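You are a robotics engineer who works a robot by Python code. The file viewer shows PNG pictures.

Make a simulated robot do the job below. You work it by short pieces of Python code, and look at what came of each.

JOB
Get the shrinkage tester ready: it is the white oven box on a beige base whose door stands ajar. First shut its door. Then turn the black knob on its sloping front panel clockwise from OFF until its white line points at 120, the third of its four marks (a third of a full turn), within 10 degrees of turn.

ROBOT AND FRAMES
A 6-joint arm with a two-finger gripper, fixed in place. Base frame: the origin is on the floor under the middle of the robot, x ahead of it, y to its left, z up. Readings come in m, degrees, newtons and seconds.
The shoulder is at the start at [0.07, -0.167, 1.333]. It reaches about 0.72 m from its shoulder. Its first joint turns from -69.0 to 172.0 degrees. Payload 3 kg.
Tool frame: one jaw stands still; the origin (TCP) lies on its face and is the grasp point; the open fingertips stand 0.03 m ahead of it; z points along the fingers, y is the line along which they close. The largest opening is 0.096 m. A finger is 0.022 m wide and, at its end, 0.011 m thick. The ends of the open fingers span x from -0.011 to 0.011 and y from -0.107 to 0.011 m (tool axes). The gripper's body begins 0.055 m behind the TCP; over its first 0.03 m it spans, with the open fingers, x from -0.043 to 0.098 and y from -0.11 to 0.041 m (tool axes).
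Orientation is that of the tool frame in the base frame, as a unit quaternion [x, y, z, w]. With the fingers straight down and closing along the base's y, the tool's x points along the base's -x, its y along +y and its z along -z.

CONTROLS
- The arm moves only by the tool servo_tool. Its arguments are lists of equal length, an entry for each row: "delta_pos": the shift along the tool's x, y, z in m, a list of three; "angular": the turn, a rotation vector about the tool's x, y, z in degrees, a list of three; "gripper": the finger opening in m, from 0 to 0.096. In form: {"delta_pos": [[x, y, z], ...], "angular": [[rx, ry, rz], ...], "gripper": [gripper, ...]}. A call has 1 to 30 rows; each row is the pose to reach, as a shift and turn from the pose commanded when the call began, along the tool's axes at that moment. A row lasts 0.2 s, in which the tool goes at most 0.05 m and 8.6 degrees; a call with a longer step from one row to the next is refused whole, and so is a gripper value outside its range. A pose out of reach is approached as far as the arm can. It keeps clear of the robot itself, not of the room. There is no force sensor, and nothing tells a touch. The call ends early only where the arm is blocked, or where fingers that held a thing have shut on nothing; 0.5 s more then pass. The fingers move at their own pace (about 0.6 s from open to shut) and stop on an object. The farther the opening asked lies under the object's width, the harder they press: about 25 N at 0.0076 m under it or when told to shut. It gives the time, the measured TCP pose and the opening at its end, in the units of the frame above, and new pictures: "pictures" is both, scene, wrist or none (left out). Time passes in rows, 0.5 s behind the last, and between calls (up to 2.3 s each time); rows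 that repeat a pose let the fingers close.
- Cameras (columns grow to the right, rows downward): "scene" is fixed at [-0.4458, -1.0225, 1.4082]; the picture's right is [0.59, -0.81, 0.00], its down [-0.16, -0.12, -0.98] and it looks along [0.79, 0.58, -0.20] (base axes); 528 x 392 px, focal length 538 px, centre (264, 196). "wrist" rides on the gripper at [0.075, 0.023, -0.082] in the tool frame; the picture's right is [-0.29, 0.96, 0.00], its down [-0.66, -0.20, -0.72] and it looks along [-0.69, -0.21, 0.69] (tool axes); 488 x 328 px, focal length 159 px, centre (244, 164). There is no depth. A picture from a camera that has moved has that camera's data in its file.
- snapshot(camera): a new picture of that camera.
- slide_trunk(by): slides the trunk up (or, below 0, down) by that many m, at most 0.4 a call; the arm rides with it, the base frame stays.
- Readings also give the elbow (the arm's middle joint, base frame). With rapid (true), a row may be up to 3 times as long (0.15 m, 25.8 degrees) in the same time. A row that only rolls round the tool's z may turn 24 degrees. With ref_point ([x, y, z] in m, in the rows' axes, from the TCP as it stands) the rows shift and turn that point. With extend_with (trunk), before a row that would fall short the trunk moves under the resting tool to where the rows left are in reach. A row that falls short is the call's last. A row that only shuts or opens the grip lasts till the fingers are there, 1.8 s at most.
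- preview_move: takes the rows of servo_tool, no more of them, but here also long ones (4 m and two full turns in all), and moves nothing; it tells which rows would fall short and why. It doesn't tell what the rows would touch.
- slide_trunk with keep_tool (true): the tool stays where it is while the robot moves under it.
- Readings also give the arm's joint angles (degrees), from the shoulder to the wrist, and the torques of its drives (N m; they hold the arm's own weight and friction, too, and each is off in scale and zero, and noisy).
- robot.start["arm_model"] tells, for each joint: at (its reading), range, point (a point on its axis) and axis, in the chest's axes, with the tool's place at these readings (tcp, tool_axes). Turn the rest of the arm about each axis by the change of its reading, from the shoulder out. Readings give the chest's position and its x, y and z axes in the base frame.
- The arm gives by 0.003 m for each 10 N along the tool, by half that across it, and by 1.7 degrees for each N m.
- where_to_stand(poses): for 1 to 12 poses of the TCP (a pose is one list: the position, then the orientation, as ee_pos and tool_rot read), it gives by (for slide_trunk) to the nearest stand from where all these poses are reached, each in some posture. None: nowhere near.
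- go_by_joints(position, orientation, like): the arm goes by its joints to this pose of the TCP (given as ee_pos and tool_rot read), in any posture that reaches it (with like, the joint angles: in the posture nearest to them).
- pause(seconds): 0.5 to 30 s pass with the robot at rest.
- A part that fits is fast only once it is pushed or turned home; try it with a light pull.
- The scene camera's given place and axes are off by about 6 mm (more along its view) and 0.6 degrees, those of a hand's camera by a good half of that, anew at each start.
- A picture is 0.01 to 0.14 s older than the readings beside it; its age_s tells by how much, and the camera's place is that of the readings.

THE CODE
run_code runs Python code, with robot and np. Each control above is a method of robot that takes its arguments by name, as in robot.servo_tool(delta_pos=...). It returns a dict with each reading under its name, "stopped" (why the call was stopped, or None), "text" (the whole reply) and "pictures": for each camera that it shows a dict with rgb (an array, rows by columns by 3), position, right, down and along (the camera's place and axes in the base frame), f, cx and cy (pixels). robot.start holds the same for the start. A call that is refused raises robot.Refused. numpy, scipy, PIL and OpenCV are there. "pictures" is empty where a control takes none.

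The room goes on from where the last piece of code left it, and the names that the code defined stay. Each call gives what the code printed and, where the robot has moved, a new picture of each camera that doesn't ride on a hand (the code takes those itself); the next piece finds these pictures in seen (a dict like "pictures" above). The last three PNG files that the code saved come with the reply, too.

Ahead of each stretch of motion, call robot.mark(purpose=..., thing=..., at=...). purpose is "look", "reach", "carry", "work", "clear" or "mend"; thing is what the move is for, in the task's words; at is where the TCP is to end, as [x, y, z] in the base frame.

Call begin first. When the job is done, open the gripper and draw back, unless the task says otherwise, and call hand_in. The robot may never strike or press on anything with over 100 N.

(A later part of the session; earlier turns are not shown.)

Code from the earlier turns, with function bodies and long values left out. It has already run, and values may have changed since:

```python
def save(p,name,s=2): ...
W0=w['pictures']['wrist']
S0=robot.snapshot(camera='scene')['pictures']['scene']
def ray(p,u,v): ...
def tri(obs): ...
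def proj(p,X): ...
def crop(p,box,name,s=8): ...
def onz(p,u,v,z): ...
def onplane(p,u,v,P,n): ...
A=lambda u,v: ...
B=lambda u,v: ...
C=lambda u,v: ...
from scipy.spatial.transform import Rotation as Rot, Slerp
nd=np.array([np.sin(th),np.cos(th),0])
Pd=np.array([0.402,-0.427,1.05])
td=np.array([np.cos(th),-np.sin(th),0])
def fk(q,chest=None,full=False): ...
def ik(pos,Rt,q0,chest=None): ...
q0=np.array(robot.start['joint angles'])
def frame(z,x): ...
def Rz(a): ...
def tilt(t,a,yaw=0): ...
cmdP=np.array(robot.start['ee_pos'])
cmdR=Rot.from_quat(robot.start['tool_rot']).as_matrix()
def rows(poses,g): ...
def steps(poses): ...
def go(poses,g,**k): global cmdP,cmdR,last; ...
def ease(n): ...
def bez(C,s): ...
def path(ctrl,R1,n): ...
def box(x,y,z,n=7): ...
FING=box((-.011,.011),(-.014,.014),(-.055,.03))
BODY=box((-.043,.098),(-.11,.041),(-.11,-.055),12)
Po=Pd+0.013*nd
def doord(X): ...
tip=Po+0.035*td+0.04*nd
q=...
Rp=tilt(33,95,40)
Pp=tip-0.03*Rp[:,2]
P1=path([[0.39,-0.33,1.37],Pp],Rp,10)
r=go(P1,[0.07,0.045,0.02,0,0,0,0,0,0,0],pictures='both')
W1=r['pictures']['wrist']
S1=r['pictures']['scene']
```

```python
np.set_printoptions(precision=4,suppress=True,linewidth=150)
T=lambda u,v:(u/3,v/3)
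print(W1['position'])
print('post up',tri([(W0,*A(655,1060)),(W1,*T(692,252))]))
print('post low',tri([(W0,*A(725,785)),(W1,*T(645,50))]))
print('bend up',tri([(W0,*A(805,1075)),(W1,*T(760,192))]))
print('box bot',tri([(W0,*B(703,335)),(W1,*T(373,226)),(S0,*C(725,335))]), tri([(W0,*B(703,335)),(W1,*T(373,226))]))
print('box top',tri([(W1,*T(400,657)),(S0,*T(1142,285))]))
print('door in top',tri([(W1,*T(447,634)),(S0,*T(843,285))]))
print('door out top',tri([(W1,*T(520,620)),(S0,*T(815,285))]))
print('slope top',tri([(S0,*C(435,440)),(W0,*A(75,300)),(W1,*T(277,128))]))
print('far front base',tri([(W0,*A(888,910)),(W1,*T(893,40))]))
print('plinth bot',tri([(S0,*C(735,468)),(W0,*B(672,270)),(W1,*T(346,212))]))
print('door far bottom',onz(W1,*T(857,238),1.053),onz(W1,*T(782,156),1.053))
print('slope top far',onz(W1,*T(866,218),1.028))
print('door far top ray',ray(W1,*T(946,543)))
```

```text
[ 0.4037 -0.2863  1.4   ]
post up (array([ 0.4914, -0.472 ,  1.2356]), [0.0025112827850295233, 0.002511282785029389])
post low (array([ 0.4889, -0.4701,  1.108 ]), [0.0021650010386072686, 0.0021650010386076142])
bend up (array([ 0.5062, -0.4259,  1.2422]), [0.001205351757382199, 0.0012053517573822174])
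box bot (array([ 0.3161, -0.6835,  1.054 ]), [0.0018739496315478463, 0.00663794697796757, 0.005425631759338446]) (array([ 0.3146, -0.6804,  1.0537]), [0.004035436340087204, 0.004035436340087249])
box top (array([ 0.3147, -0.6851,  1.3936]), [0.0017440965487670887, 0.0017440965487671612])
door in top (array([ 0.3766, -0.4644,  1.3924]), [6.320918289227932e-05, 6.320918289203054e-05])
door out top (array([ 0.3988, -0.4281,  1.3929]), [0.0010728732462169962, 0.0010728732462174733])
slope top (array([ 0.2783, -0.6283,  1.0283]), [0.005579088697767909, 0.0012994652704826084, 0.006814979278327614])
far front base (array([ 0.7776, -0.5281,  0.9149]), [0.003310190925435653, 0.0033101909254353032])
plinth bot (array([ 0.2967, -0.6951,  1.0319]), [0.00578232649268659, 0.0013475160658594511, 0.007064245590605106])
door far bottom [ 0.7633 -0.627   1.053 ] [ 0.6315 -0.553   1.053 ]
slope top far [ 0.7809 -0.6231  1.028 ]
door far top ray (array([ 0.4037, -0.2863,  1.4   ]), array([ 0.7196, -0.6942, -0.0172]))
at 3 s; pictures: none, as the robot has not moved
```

```python
H=np.array([0.75,-0.685,0]);
TIPS=np.array([[a,b,0.03] for a in(-.011,.011) for b in(-.011,.011)])
def pushpose(ang,R,z=1.345,L=0.392,T_=0.052):
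    a=np.radians(ang);n=np.array([np.sin(a),np.cos(a),0]);t=np.array([-np.cos(a),np.sin(a),0])
    c=H+L*t+T_*n;c[2]=z
    off=-(((TIPS-[0,0,.03])@R.T)@n).min()
    return c+off*n-0.03*R[:,2]
print(pushpose(29.7,cmdR),pushpose(34,cmdR),cmdP)
Re=tilt(44,88,0);sl=Slerp([0,1],Rot.from_matrix([cmdR,Re]))
n=16;P2=[];d0=cmdP-pushpose(34.3,cmdR)
for s in np.clip(ease(n),0,1):
    R=sl(s).as_matrix();P2.append((pushpose(34.3+(1.8-34.3)*s,R)+d0*(1-s)**3,R))
print(steps(P2));q=np.array(last['joint angles'])
for p,R in P2:
    q,e=ik(p,R,q);print(p,p+0.03*R[:,2],q.round(0),(p+box((-.043,0),(-.11,.041),(-.11,-.055))@R.T)[:,2].min())
print(robot.preview_move(**rows(P2,0.0))['text'])
```

```text
[ 0.4317 -0.4209  1.3702] [ 0.4513 -0.3988  1.3702] [ 0.4488 -0.3871  1.3702]
(np.float64(0.017492971478028738), np.float64(2.835135022314791))
[ 0.4439 -0.3937  1.3701] [ 0.4541 -0.4066  1.345 ] [  -5.  142.    0.   84.  -64.   68. -122.] 1.411302403150454
[ 0.4378 -0.4022  1.3699] [ 0.4476 -0.4156  1.345 ] [  -4.  141.    0.   84.  -66.   69. -121.] 1.4115699799686607
[ 0.4307 -0.4124  1.3698] [ 0.44   -0.4265  1.345 ] [  -3.  139.    0.   85.  -69.   71. -119.] 1.411835847424632
[ 0.4229 -0.4242  1.3696] [ 0.4317 -0.439   1.345 ] [  -2.  137.    0.   85.  -72.   73. -118.] 1.412068636645844
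[ 0.4148 -0.4373  1.3694] [ 0.423  -0.4528  1.345 ] [  -1.  136.    0.   84.  -75.   75. -117.] 1.412240166366179
[ 0.4067 -0.4516  1.3691] [ 0.4141 -0.4677  1.345 ] [   0.  134.    0.   84.  -79.   77. -116.] 1.412327326771553
[ 0.3987 -0.4667  1.3689] [ 0.4054 -0.4836  1.345 ] [   1.  132.    0.   83.  -82.   79. -115.] 1.4123136000300216
[ 0.3912 -0.4824  1.3686] [ 0.3971 -0.5     1.345 ] [   2.  130.    0.   82.  -85.   81. -114.] 1.411737579126026
[ 0.3844 -0.4985  1.3683] [ 0.3894 -0.5167  1.345 ] [   2.  128.    0.   81.  -88.   82. -114.] 1.4107005954584932
[ 0.3783 -0.5146  1.368 ] [ 0.3825 -0.5334  1.345 ] [   2.  127.    0.   79.  -91.   83. -114.] 1.4096833796533799
[ 0.3731 -0.5304  1.3677] [ 0.3764 -0.5497  1.345 ] [   2.  126.    0.   77.  -93.   84. -114.] 1.4087076555680393
[ 0.3689 -0.5455  1.3674] [ 0.3714 -0.5653  1.345 ] [   1.  125.    0.   74.  -95.   84. -114.] 1.4077944368589737
[ 0.3655 -0.5596  1.3672] [ 0.3673 -0.5797  1.345 ] [  -0.  125.    0.   71.  -96.   84. -114.] 1.4069637260774497
[ 0.363  -0.5722  1.3669] [ 0.3641 -0.5926  1.345 ] [  -2.  125.    0.   69.  -97.   84. -114.] 1.406234374695452
[ 0.3613 -0.5829  1.3667] [ 0.3617 -0.6036  1.345 ] [  -3.  125.    0.   66.  -97.   83. -114.] 1.4056241345652216
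[ 0.3601 -0.5914  1.3666] [ 0.3601 -0.6122  1.345 ] [  -5.  125.    0.   64.  -97.   83. -114.] 1.405149910700908
every row is in reach
at 3 s; pictures: scene
```

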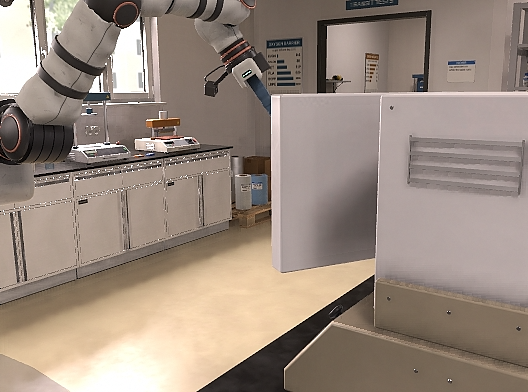

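```python
robot.mark(purpose='work',thing="shrinkage tester's door",at=pushpose(0,Re).tolist())
r=go(P2,0.0,pictures='both')
W2=r['pictures']['wrist'];S2=r['pictures']['scene'];save(W2,'w2.png',3);save(S2,'s2.png',3)
```

```text
time_s: 6.8
ee_pos: [0.3594, -0.5907, 1.3681]
tool_rot: [0.643, 0.668, -0.267, 0.262]
finger_gap: 0.0
joint angles: [-3.1, 124.5, 0.0, 65.9, -97.9, 83.7, -113.7]
joint torques: [4.35, 14.2, -0.05, -4.28, -0.18, -0.32, -0.24]
elbow: [0.1044, -0.3839, 1.4818]
joints allow a turn about the tool's z of: [280.0, -50.0]
trunk travel left (down, up): [-0.91, 0.03]
chest position: [0.0005, -0.0053, 1.3323]
chest axes: [[1.0, 0.0, -0.0003], [0.0, 1.0, 0.003], [0.0003, -0.003, 1.0]]
err [-0.0007  0.0007  0.0015] [-0.3841  0.0443 -0.0305]
at 7 s; pictures: scene, w2.png, s2.png
```

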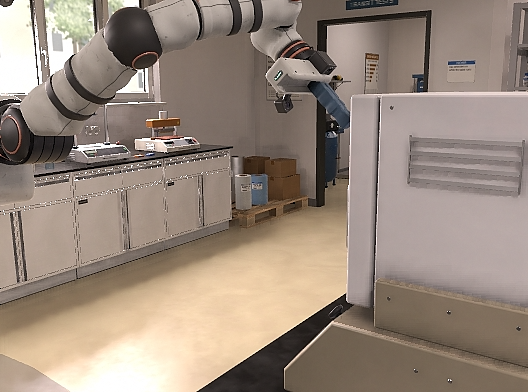

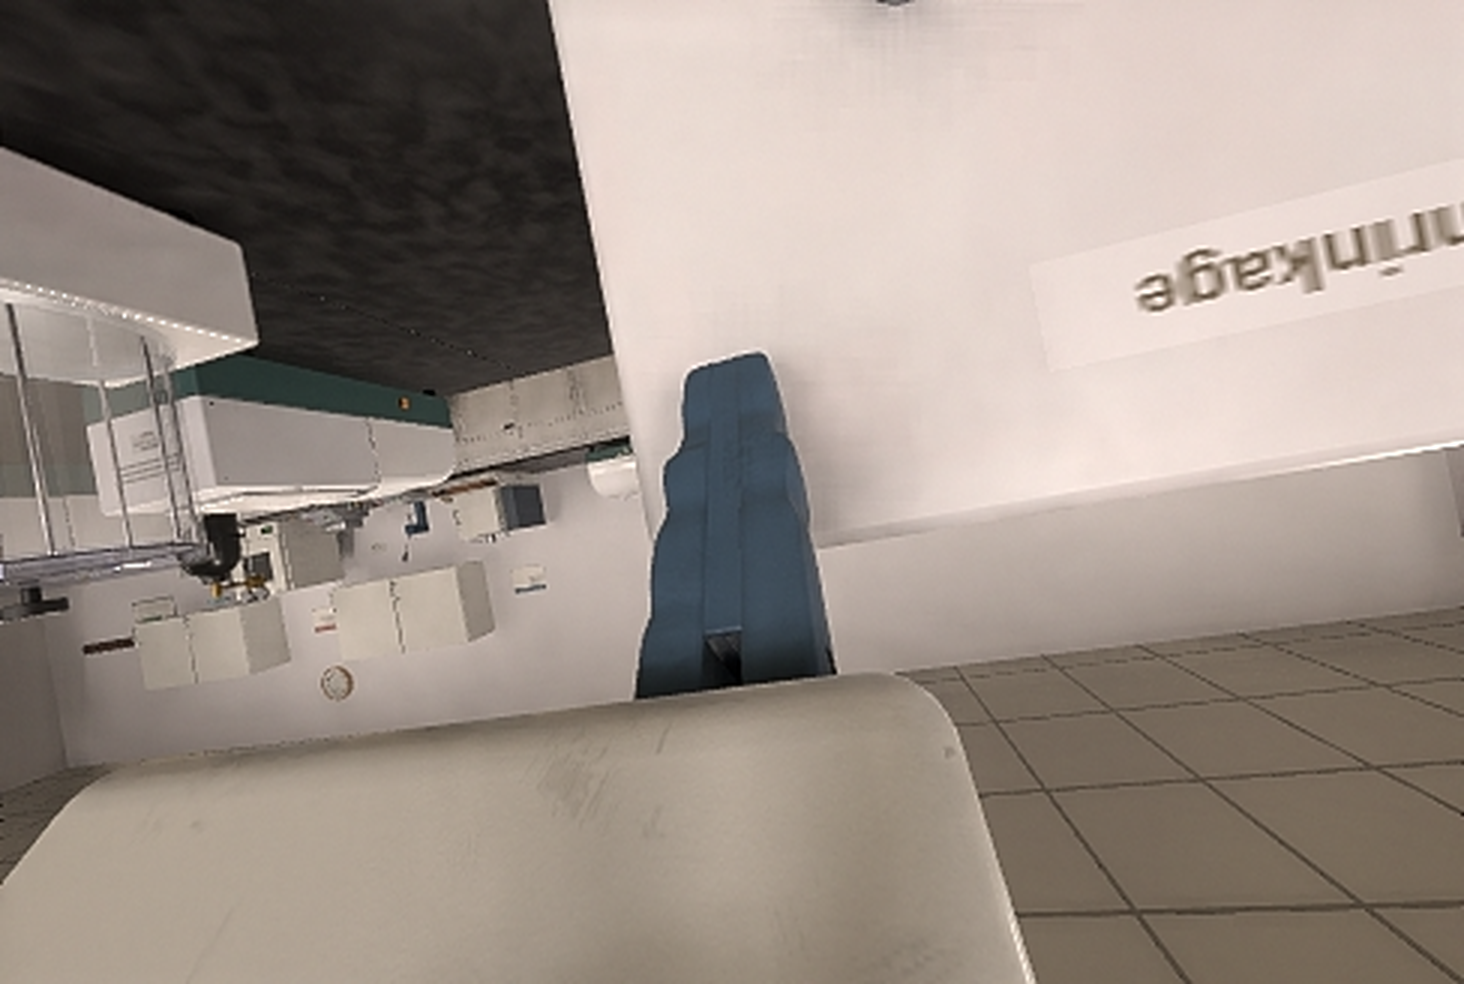

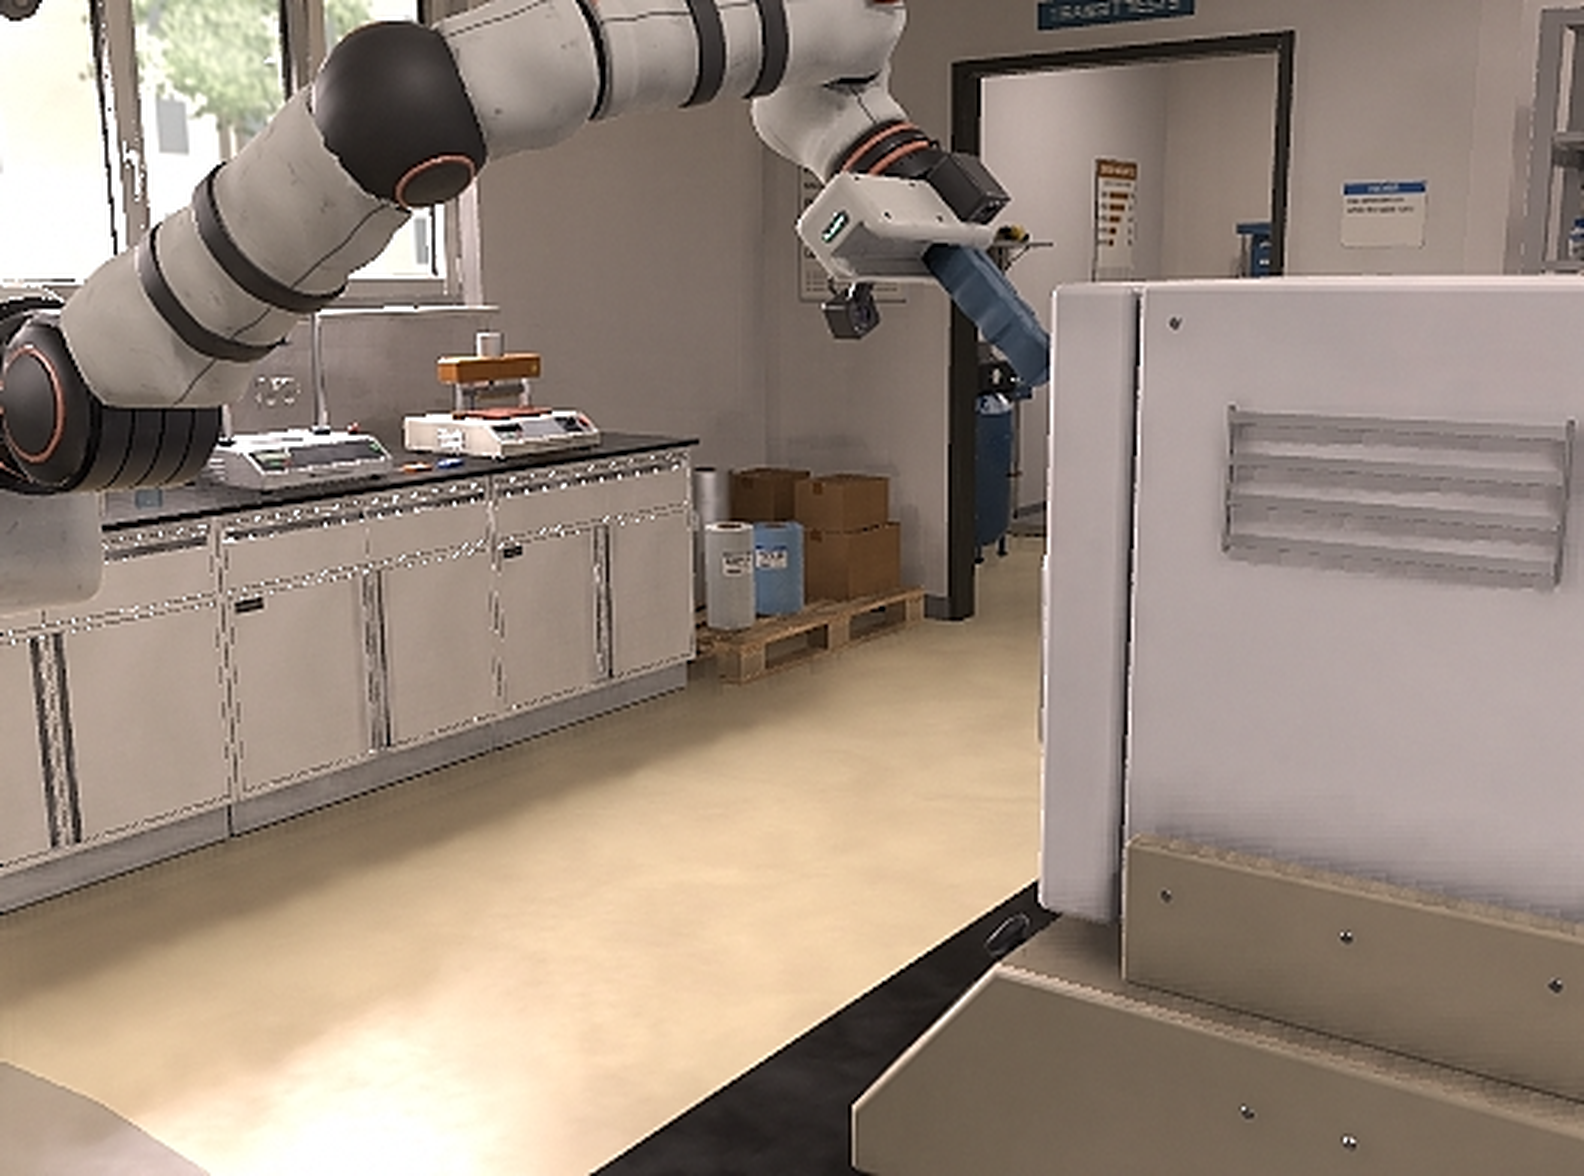

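```python
S2b=robot.snapshot(camera='scene')['pictures']['scene']
crop(S2b,(320,80,400,150),'a.png',12);crop(S2b,(325,260,395,325),'b.png',12)
for S in (S0,S2,S2b):
    print(S['rgb'][106:110,346:386].mean((0,2)).round(0))
for u in (351,378,380.5): print(onplane(S2,u,108,[0.316,0,0],np.array([1.,0,0])))
```

```text
[159. 158. 159. 159. 159. 158. 159. 159. 159. 158. 158. 159. 158. 158. 158. 158. 158. 158. 158. 158. 157. 158. 158. 158. 158. 158. 158. 158. 159.
 158. 159. 158. 159. 142. 244. 160. 159. 162. 162. 163.]
[122. 145. 145. 132. 170. 223. 152. 154. 157. 158. 158. 159. 160. 160. 160. 159. 160. 159. 159. 159. 160. 159. 160. 161. 161. 161. 162. 165. 154.
 152. 141. 121.  75.  12. 245. 159. 154. 158. 158. 160.]
[121. 145. 144. 131. 169. 223. 154. 155. 158. 158. 158. 159. 159. 160. 161. 160. 160. 159. 160. 160. 160. 160. 160. 161. 161. 161. 162. 165. 154.
 153. 141. 121.  75.  12. 245. 160. 156. 158. 159. 160.]
[ 0.316  -0.6365  1.3751]
[ 0.316  -0.6813  1.3761]
[ 0.316  -0.6853  1.3762]
at 7 s; pictures: a.png, b.png
```

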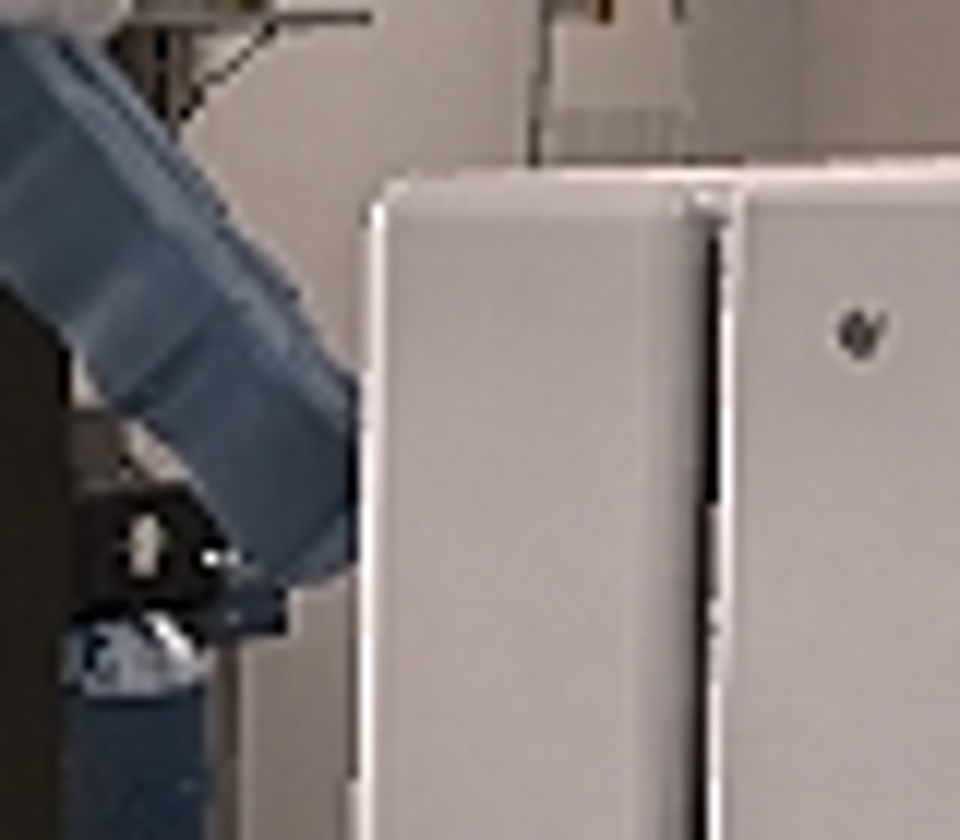

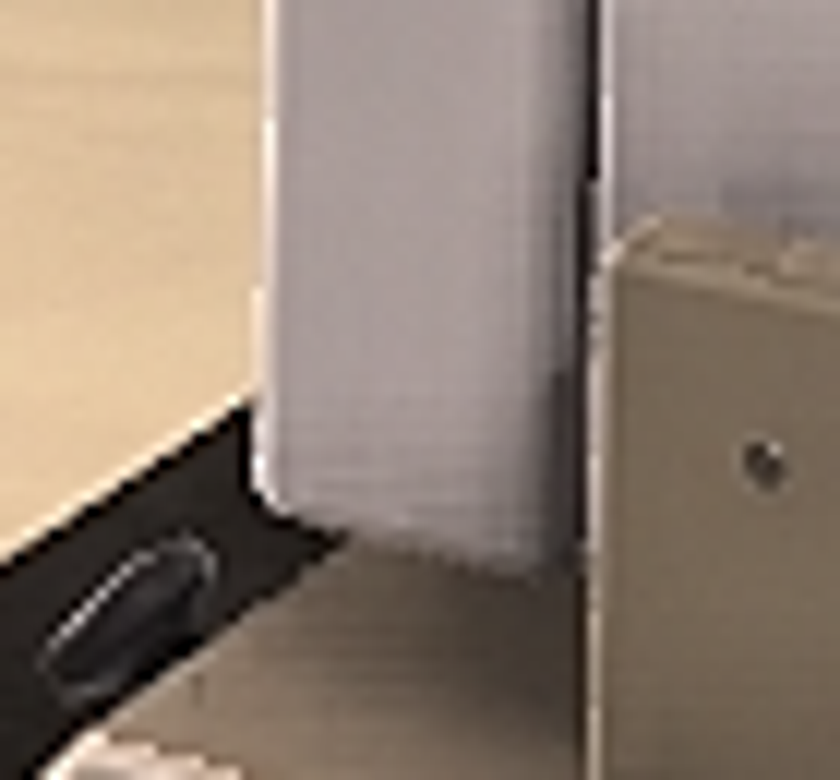

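```python
def tri2d(a,b):
    (o1,d1),(o2,d2)=ray(*a),ray(*b)
    t=np.linalg.solve(np.c_[d1[:2],-d2[:2]],(o2-o1)[:2]);return o1+d1*t[0]
print(W2['position'])
for uv in((550,0),(612,350),(650,520)):
    print(tri2d((W2,*T(*uv)),(S2,350.5,108)))
print('post top',onz(W2,*T(895,4),1.2356+0.007))
Rm=Rot.from_quat(last['tool_rot']).as_matrix()
for t_ in TIPS:
    X=np.array(last['ee_pos'])+Rm@t_;print(X,(proj(S2,X)-[320,80])*12,proj(W2,X)*3)
```

```text
[ 0.3779 -0.4804  1.3725]
[ 0.3179 -0.6346  1.1924]
[ 0.3168 -0.6352  1.3151]
[ 0.3197 -0.6337  1.3749]
post top [ 0.4231 -0.6261  1.2426]
[ 0.349  -0.6198  1.3543] [367.1566 480.8831] [712.7484 439.2256]
[ 0.371  -0.6191  1.3539] [435.9724 475.926 ] [785.0345 422.0884]
[ 0.3482 -0.6039  1.3391] [256.6266 589.3713] [686.2289 378.4558]
[ 0.3702 -0.6033  1.3387] [326.7566 582.3243] [766.4851 356.8609]
at 7 s; pictures: none, as the robot has not moved
```

```python
Pe=cmdP+[-0.001,-0.016,0]
r=go(path([Pe],cmdR,4),0.0,pictures='both')
W3=r['pictures']['wrist'];S3=r['pictures']['scene'];save(W3,'w3.png',2)
crop(S3,(320,80,400,150),'a.png',12)
for S in (S2,S3):
    print(S['rgb'][106:110,346:386].mean((0,2)).round(0))
```

```text
time_s: 7.8
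ee_pos: [0.3595, -0.6013, 1.3687]
tool_rot: [0.643, 0.669, -0.267, 0.261]
finger_gap: 0.0
joint angles: [-4.9, 124.0, 0.0, 61.7, -96.9, 81.9, -116.9]
joint torques: [4.99, 15.27, 0.16, -6.51, -1.86, -1.01, -0.19]
elbow: [0.1099, -0.3846, 1.4772]
joints allow a turn about the tool's z of: [290.0, -50.0]
trunk travel left (down, up): [-0.91, 0.03]
chest position: [0.0017, -0.0009, 1.3338]
chest axes: [[1.0, 0.0005, -0.0001], [-0.0005, 1.0, -0.0001], [0.0001, 0.0001, 1.0]]
err [0.0004 0.0061 0.0021] [-0.341   0.1505 -0.1351]
[122. 145. 145. 132. 170. 223. 152. 154. 157. 158. 158. 159. 160. 160. 160. 159. 160. 159. 159. 159. 160. 159. 160. 161. 161. 161. 162. 165. 154.
 152. 141. 121.  75.  12. 245. 159. 154. 158. 158. 160.]
[ 67.  81.  93.  80. 148. 236. 155. 157. 161. 161. 161. 161. 162. 161. 162. 161. 161. 160. 160. 161. 160. 160. 160. 162. 162. 162. 164. 167. 156.
 153. 143. 122.  75.  11. 247. 160. 155. 159. 160. 160.]
at 8 s; pictures: scene, w3.png, a.png
```

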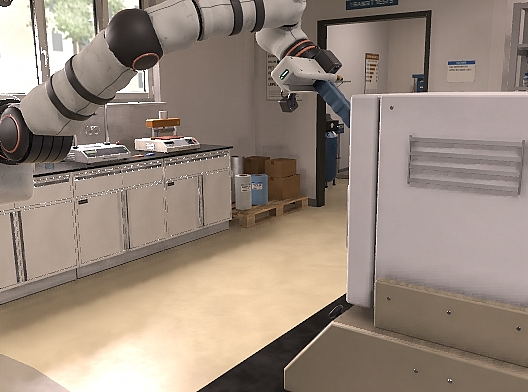

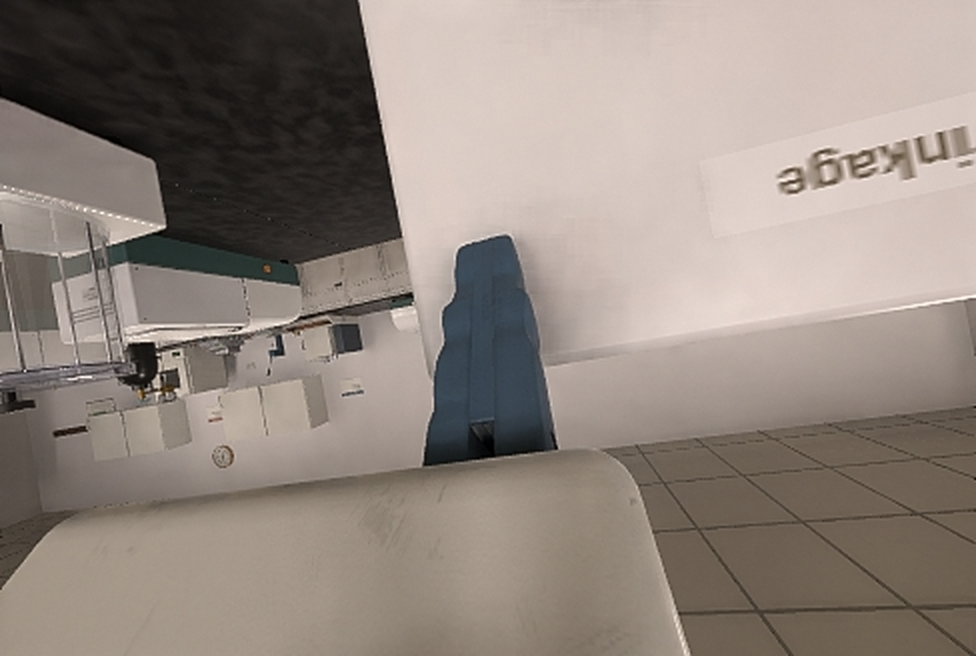

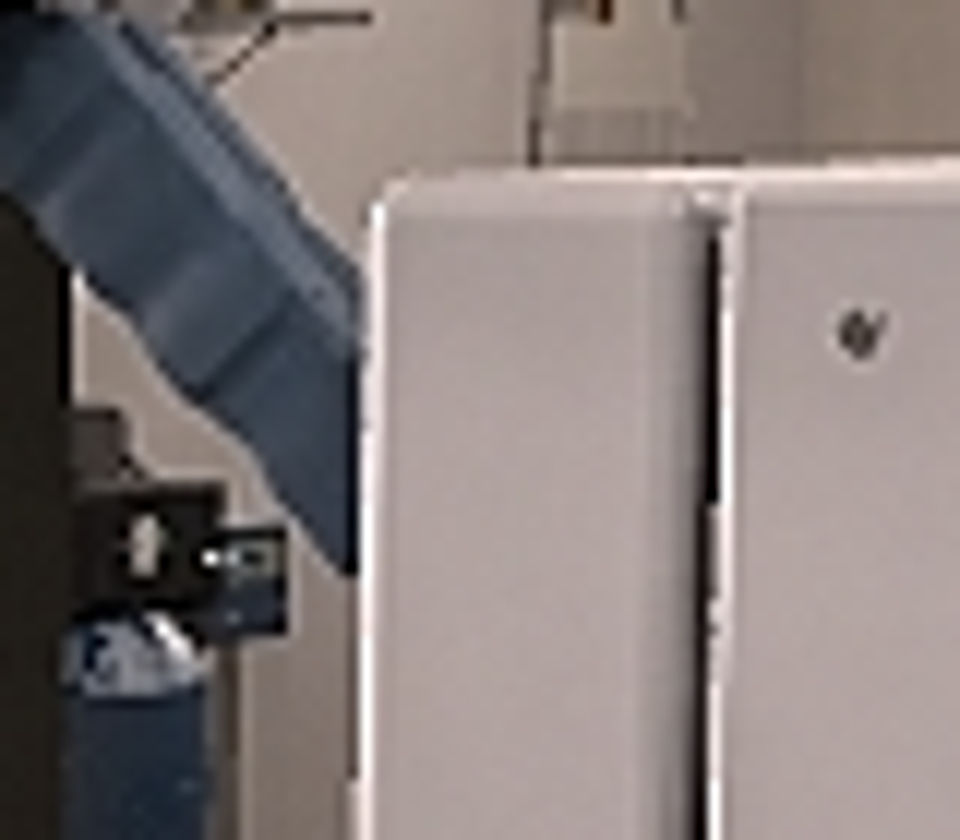

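```python
ex=np.array([1.,0,0])
a=onplane(S0,*C(100,760),[0.28,0,0],ex);b=onplane(S0,*C(438,428),[0.28,0,0],ex);print(a,b,np.degrees(np.arctan2(b[2]-a[2],a[1]-b[1])))
Rg=tilt(48,78);Pr=np.array([0.43,-0.502,1.30])
P3=path([[0.362,-0.53,1.37],[0.40,-0.502,1.35],Pr],Rg,9);print(steps(P3))
q=np.array(last['joint angles'])
for p,R in P3:
    q,e=ik(p,R,q);print(p,p+0.03*R[:,2],q.round(0))
print(robot.preview_move(**rows(P3,0.0))['text'])
```

```text
[ 0.28   -0.5406  0.9197] [ 0.28   -0.6338  1.0345] 50.90807867601939
(np.float64(0.021403532732187727), np.float64(1.4919241744318879))
[ 0.3603 -0.5913  1.367 ] [ 0.3603 -0.6122  1.3455] [  -5.  125.    0.   64.  -97.   83. -115.]
[ 0.3636 -0.5713  1.3662] [ 0.3636 -0.5924  1.3449] [  -4.  126.    0.   69.  -97.   84. -112.]
[ 0.3698 -0.551   1.3633] [ 0.3698 -0.5723  1.3421] [  -5.  128.    0.   73.  -96.   85. -109.]
[ 0.3789 -0.5332  1.3574] [ 0.3789 -0.5546  1.3365] [  -7.  131.    0.   75.  -93.   84. -106.]
[ 0.3902 -0.5193  1.3484] [ 0.3902 -0.541   1.3277] [ -11.  134.    0.   76.  -91.   82. -104.]
[ 0.4023 -0.5099  1.3367] [ 0.4023 -0.5318  1.3162] [ -15.  136.    0.   76.  -89.   80. -102.]
[ 0.4138 -0.5047  1.3234] [ 0.4138 -0.5267  1.3031] [ -19.  138.    0.   76.  -88.   78. -101.]
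[ 0.4233 -0.5025  1.3104] [ 0.4233 -0.5246  1.2902] [ -22.  139.    0.   75.  -87.   76. -100.]
[ 0.43  -0.502  1.3  ] [ 0.43   -0.5243  1.2799] [ -25.  140.    0.   74.  -86.   74. -100.]
every row is in reach
at 8 s; pictures: scene
```

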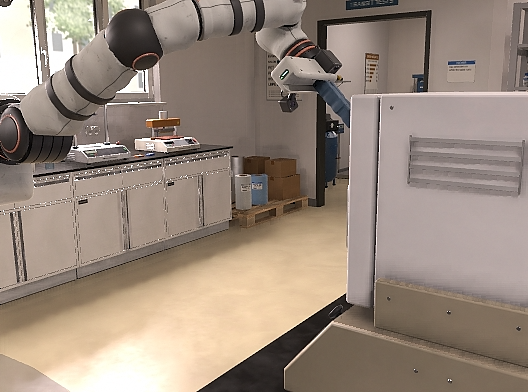

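```python
Rg=tilt(50,78)
P3=path([[0.362,-0.53,1.37],[0.40,-0.502,1.35],Pr],Rg,7)
robot.mark(purpose='reach',thing='black knob',at=[0.43,-0.502,1.055])
r=go(P3,[0,0,0.012,0.025,0.04,0.055,0.055],pictures='wrist');W4=r['pictures']['wrist']
r=robot.slide_trunk(by=-0.245);last=r;print(r['text'])
cmdP=cmdP+[0,0,-0.245]
W5=robot.snapshot(camera='wrist')['pictures']['wrist'];S5=robot.snapshot(camera='scene')['pictures']['scene']
save(W4,'w4.png',2);save(W5,'w5.png',3);save(S5,'s5.png',3)
```

```text
time_s: 9.8
ee_pos: [0.4299, -0.4999, 1.3018]
tool_rot: [0.57, 0.704, -0.329, 0.267]
finger_gap: 0.0545
joint angles: [-24.5, 141.1, 0.0, 76.1, -87.9, 74.5, -97.1]
joint torques: [7.55, 8.93, 0.06, -5.35, -0.34, 0.01, -0.31]
elbow: [0.1807, -0.3307, 1.5077]
joints allow a turn about the tool's z of: [270.0, -70.0]
trunk travel left (down, up): [-0.91, 0.03]
chest position: [0.0002, -0.0033, 1.332]
chest axes: [[1.0, 0.0, -0.0004], [0.0, 1.0, 0.0024], [0.0004, -0.0024, 1.0]]
err [-0.0001  0.0021  0.0018] [-0.0207 -0.1442  0.0148]
time_s: 13.4
ee_pos: [0.4298, -0.4993, 1.058]
tool_rot: [0.57, 0.704, -0.329, 0.267]
finger_gap: 0.0545
joint angles: [-24.6, 141.2, 0.0, 75.9, -87.7, 74.5, -97.3]
joint torques: [6.87, 10.02, 0.01, -5.83, -0.26, 0.0, -0.24]
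elbow: [0.1775, -0.3277, 1.2626]
trunk travel left (down, up): [-0.665, 0.275]
chest position: [0.0005, -0.0033, 1.0878]
chest axes: [[1.0, 0.0, -0.0005], [0.0, 1.0, 0.0024], [0.0005, -0.0024, 1.0]]
at 13 s; pictures: scene, w4.png, w5.png, s5.png
```

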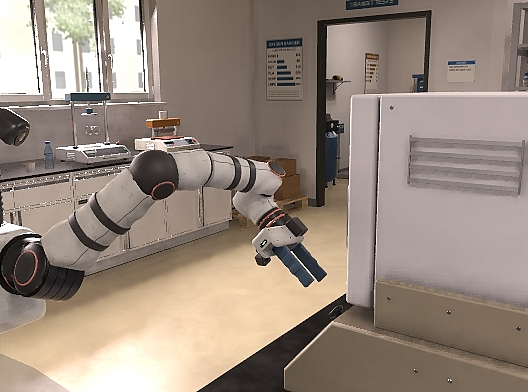

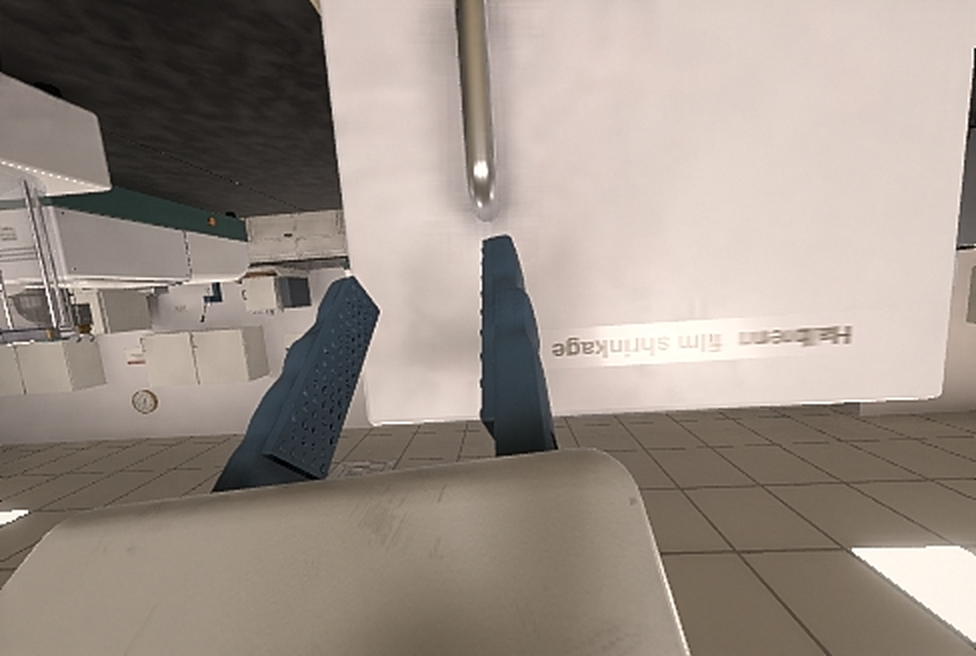

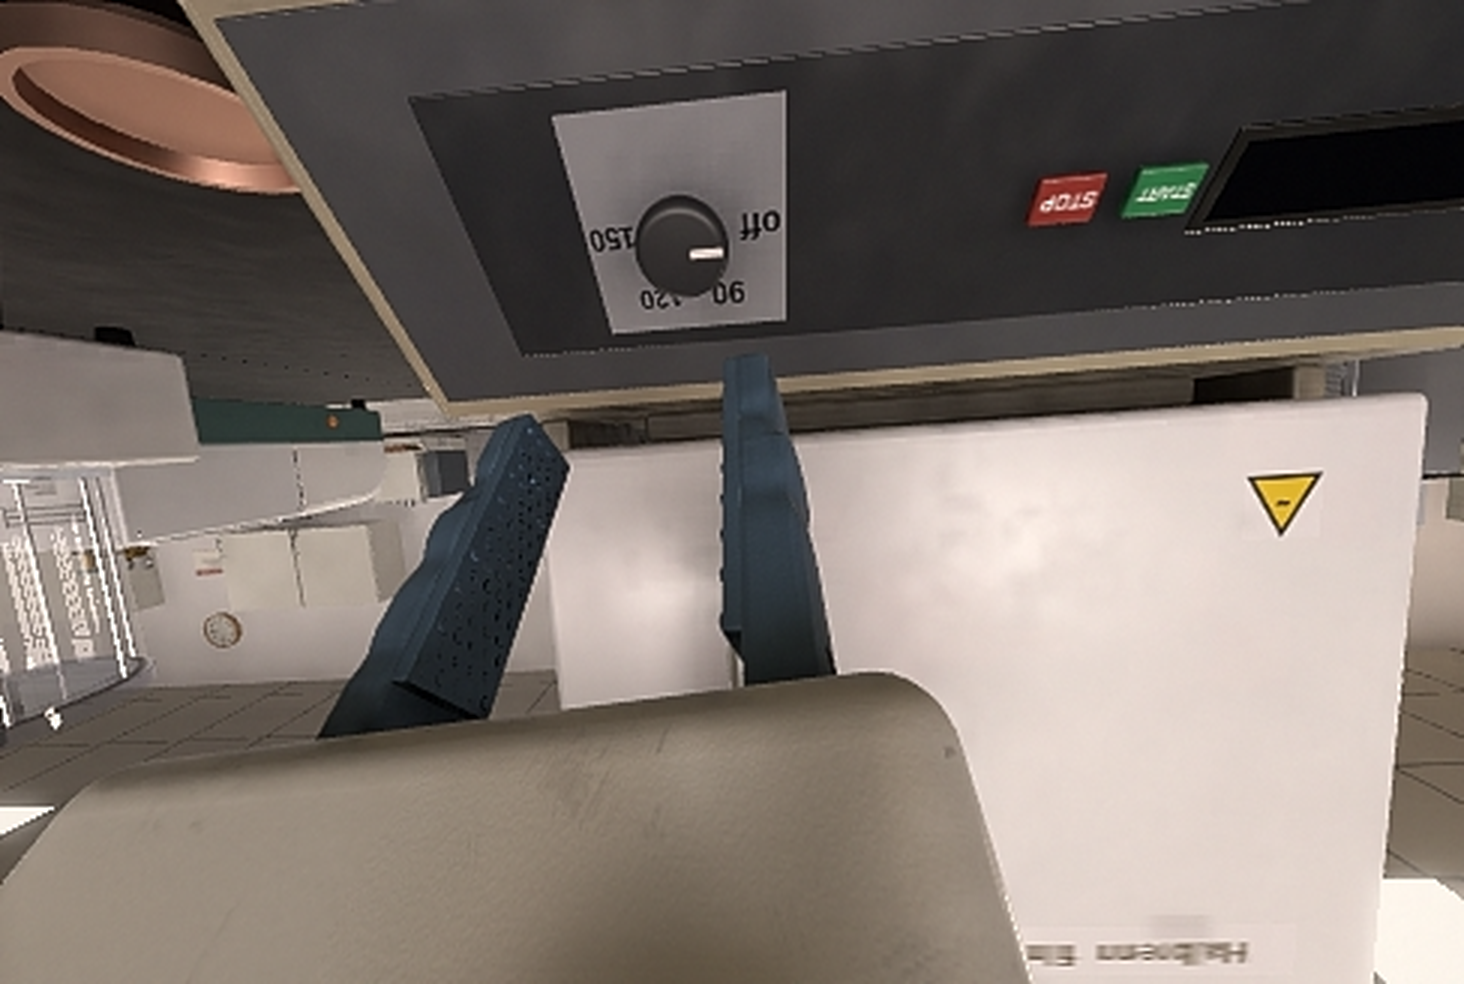

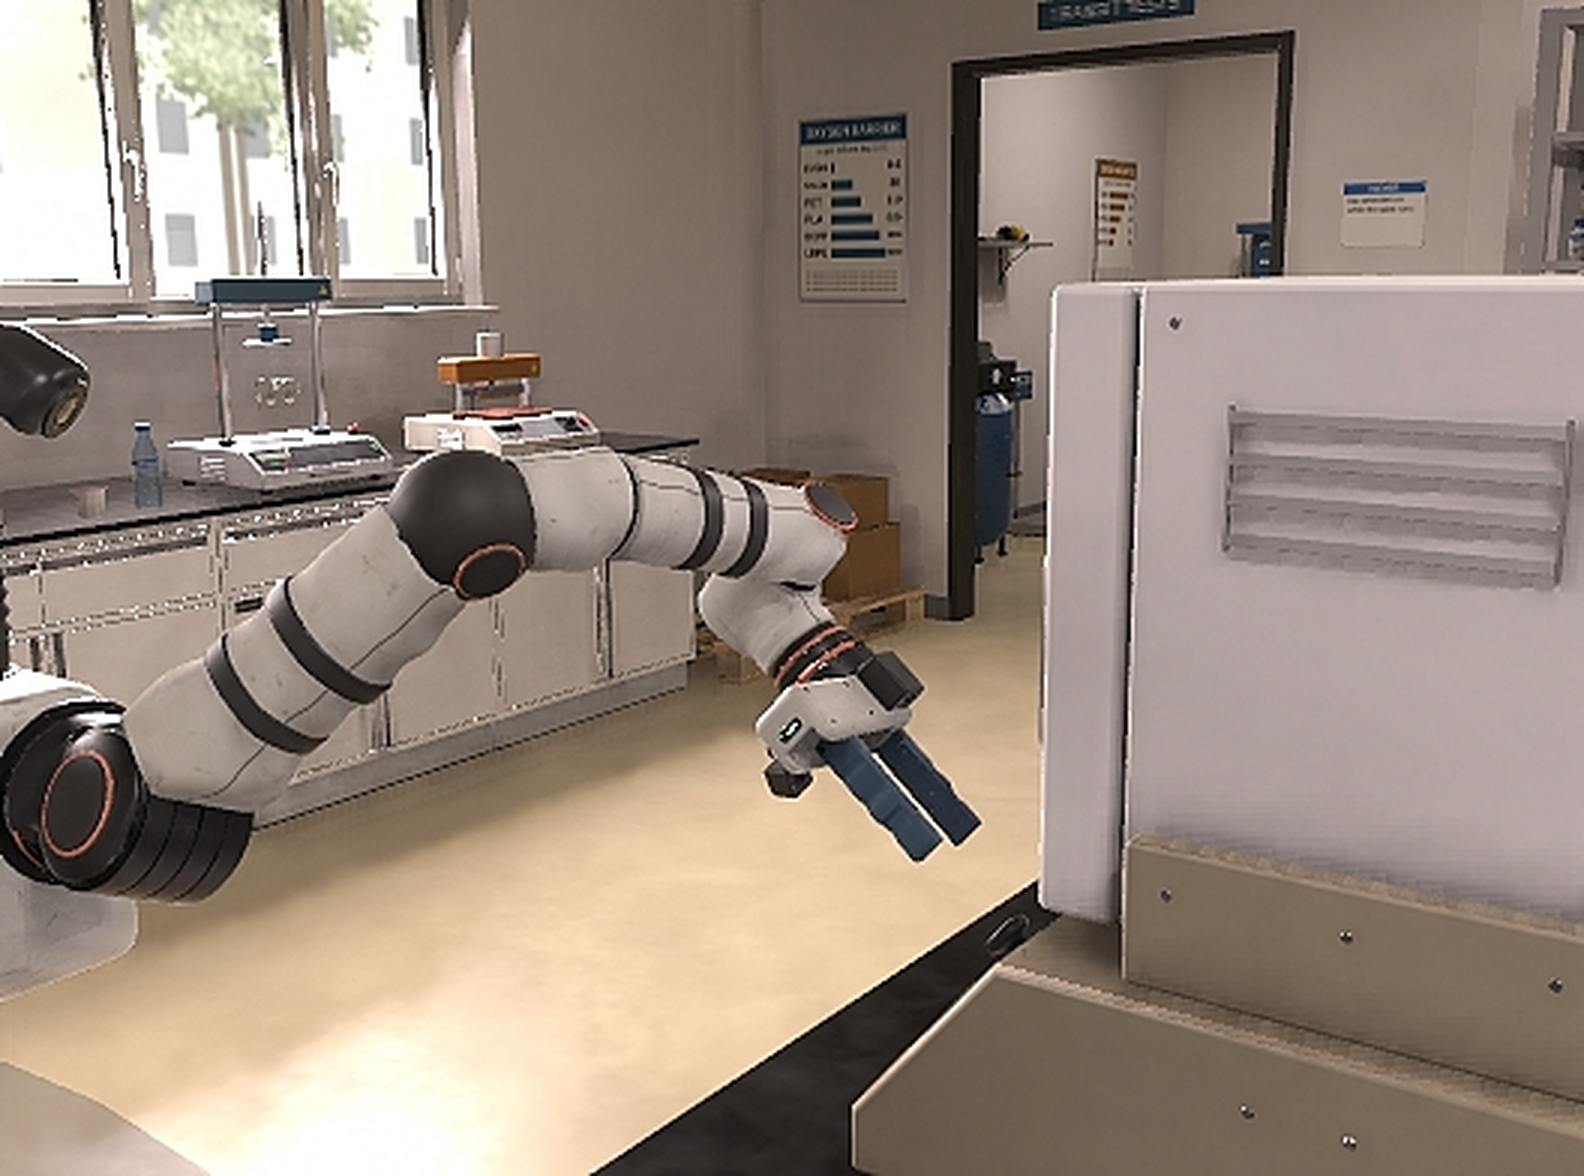

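```python
crop(W5,(175,20,275,130),'a.png',10)
crop(W0,(135,78,195,138),'b.png',16)
crop(S5,(295,260,355,330),'c.png',14)
```

```text
at 13 s; pictures: a.png, b.png, c.png
```

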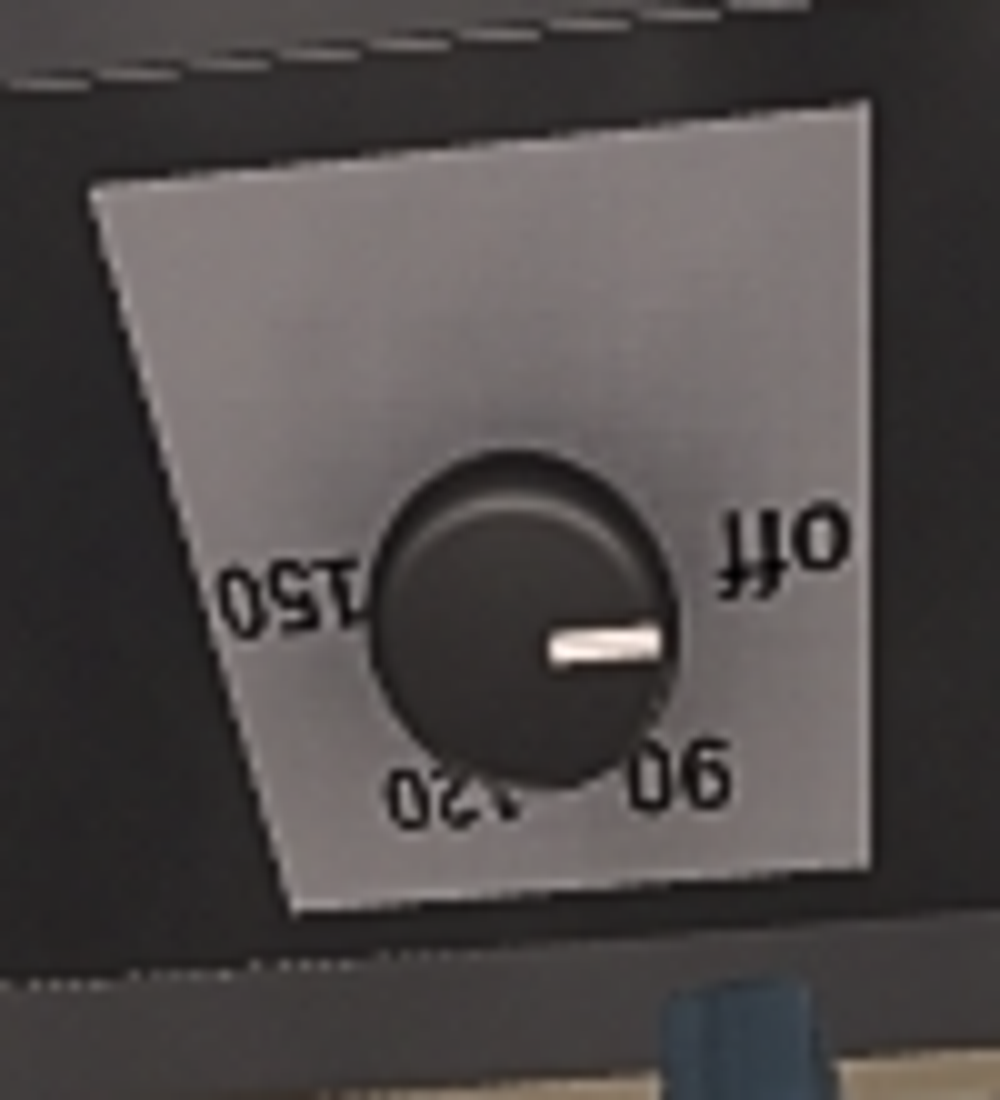

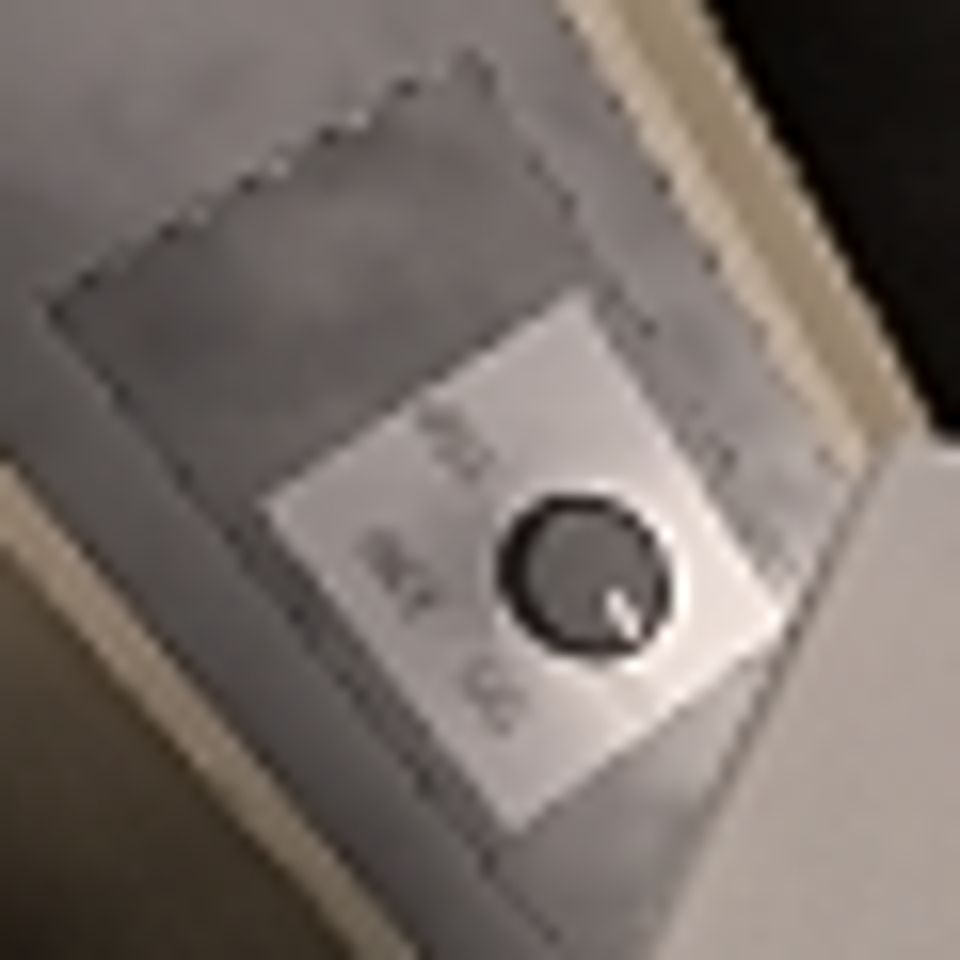

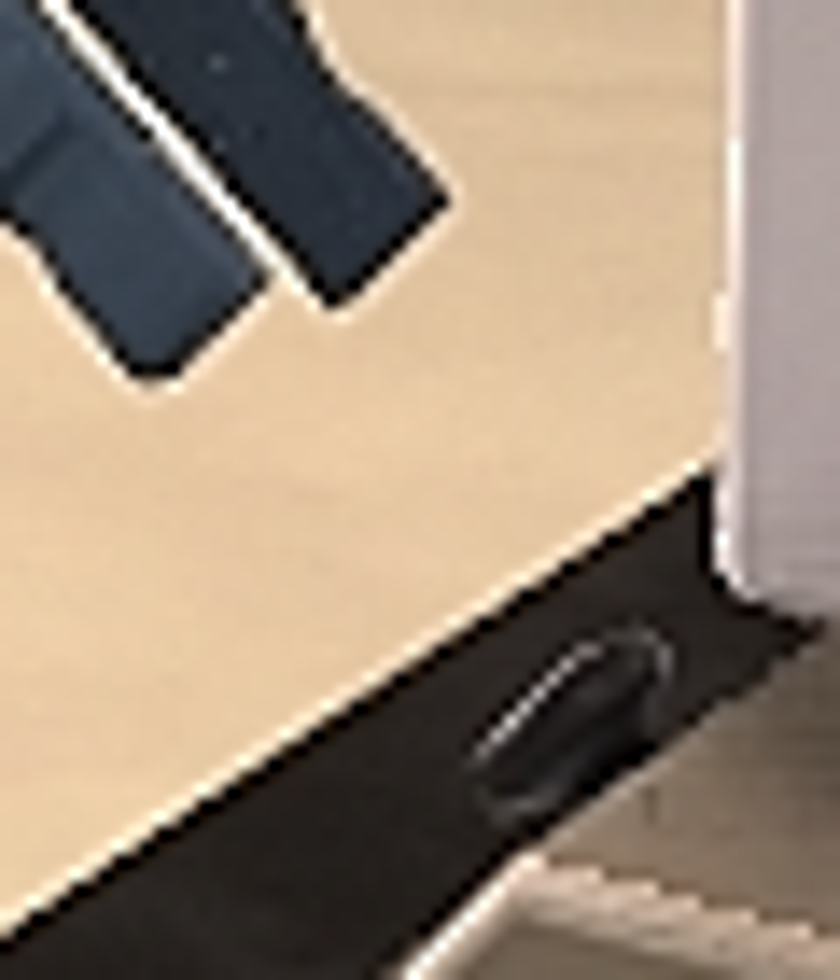

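```python
D5=lambda u,v:(175+u/10,20+v/10)
D0=lambda u,v:(135+u/16,78+v/16)
DS=lambda u,v:(295+u/14,260+v/14)
P5=np.array(last['ee_pos']);R5=Rot.from_quat(last['tool_rot']).as_matrix()
for t_ in ([.011,0,.03],[-.011,0,.03],[.011,.011,.03],[-.011,.011,.03],[.011,-.0545,.03],[-.011,-.0545,.03],[.011,-.0655,.03]):
    X=P5+R5@t_;print(t_,(proj(S5,X)-[295,260])*14,(proj(W5,X)-[150,105])*9)
crop(W5,(150,105,270,175),'a.png',9)
crop(W1,(70,0,150,90),'b.png',10)
obs={'p_ll':[(W5,*D5(88,188)),(W0,*D0(580,288))],
'p_ul':[(W5,*D5(291,914)),(W0,*D0(260,505))],
'p_ur':[(W5,*D5(871,866)),(W0,*D0(515,835))],
'p_lr':[(W5,*D5(871,100)),(W0,*D0(793,622))],
'i_ll':[(W5,*T(410,98)),(W0,*D0(470,48))],
'i_ul':[(W5,*T(522,355)),(W0,*D0(42,310)),(W1,*T(360,90))],
'o_ll':[(W5,*T(215,20)),(W0,*A(420,145))],
'o_ul':[(W5,*T(447,402)),(W0,*A(113,305)),(W1,*T(287,113))],
'line_mid':[(W5,*D5(605,644)),(W0,*D0(622,615))],
}
for k,o in obs.items():print(k,*tri(o))
```

```text
[0.011, 0, 0.03] [291.4334 307.9937] [804.4191 165.6901]
[-0.011, 0, 0.03] [395.884  207.0246] [874.5672 353.2891]
[0.011, 0.011, 0.03] [320.9462 295.6193] [925.7782 132.7978]
[-0.011, 0.011, 0.03] [424.6513 195.4867] [983.8274 327.1413]
[0.011, -0.0545, 0.03] [136.8357 372.8148] [263.7671 312.2248]
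[-0.011, -0.0545, 0.03] [245.1303 267.4885] [382.3866 471.0764]
[0.011, -0.0655, 0.03] [103.828  386.6546] [165.4643 338.8682]
p_ll [ 0.3745 -0.5589  0.9365] [0.0008689738940008772, 0.0008689738940007947]
p_ul [ 0.3748 -0.6057  0.9982] [0.000556526076559753, 0.0005565260765597813]
p_ur [ 0.452  -0.6072  0.9974] [0.0005646786499540488, 0.0005646786499539307]
p_lr [ 0.4531 -0.5612  0.9342] [0.000403669171314038, 0.00040366917131393363]
i_ll [ 0.3308 -0.5532  0.931 ] [0.001995655564054181, 0.0019956555640541825]
i_ul [ 0.3301 -0.6074  1.004 ] [0.0008752597824008478, 0.004658674455614967, 0.004656106701939485]
o_ll [ 0.2842 -0.5382  0.9152] [0.002819382135162194, 0.0028193821351623553]
o_ul [ 0.2837 -0.6199  1.0206] [0.0003564816848025956, 0.00404697597198683, 0.004012550665454326]
line_mid [ 0.4219 -0.5665  0.9813] [0.0007143362573223286, 0.0007143362573222782]
at 13 s; pictures: a.png, b.png
```

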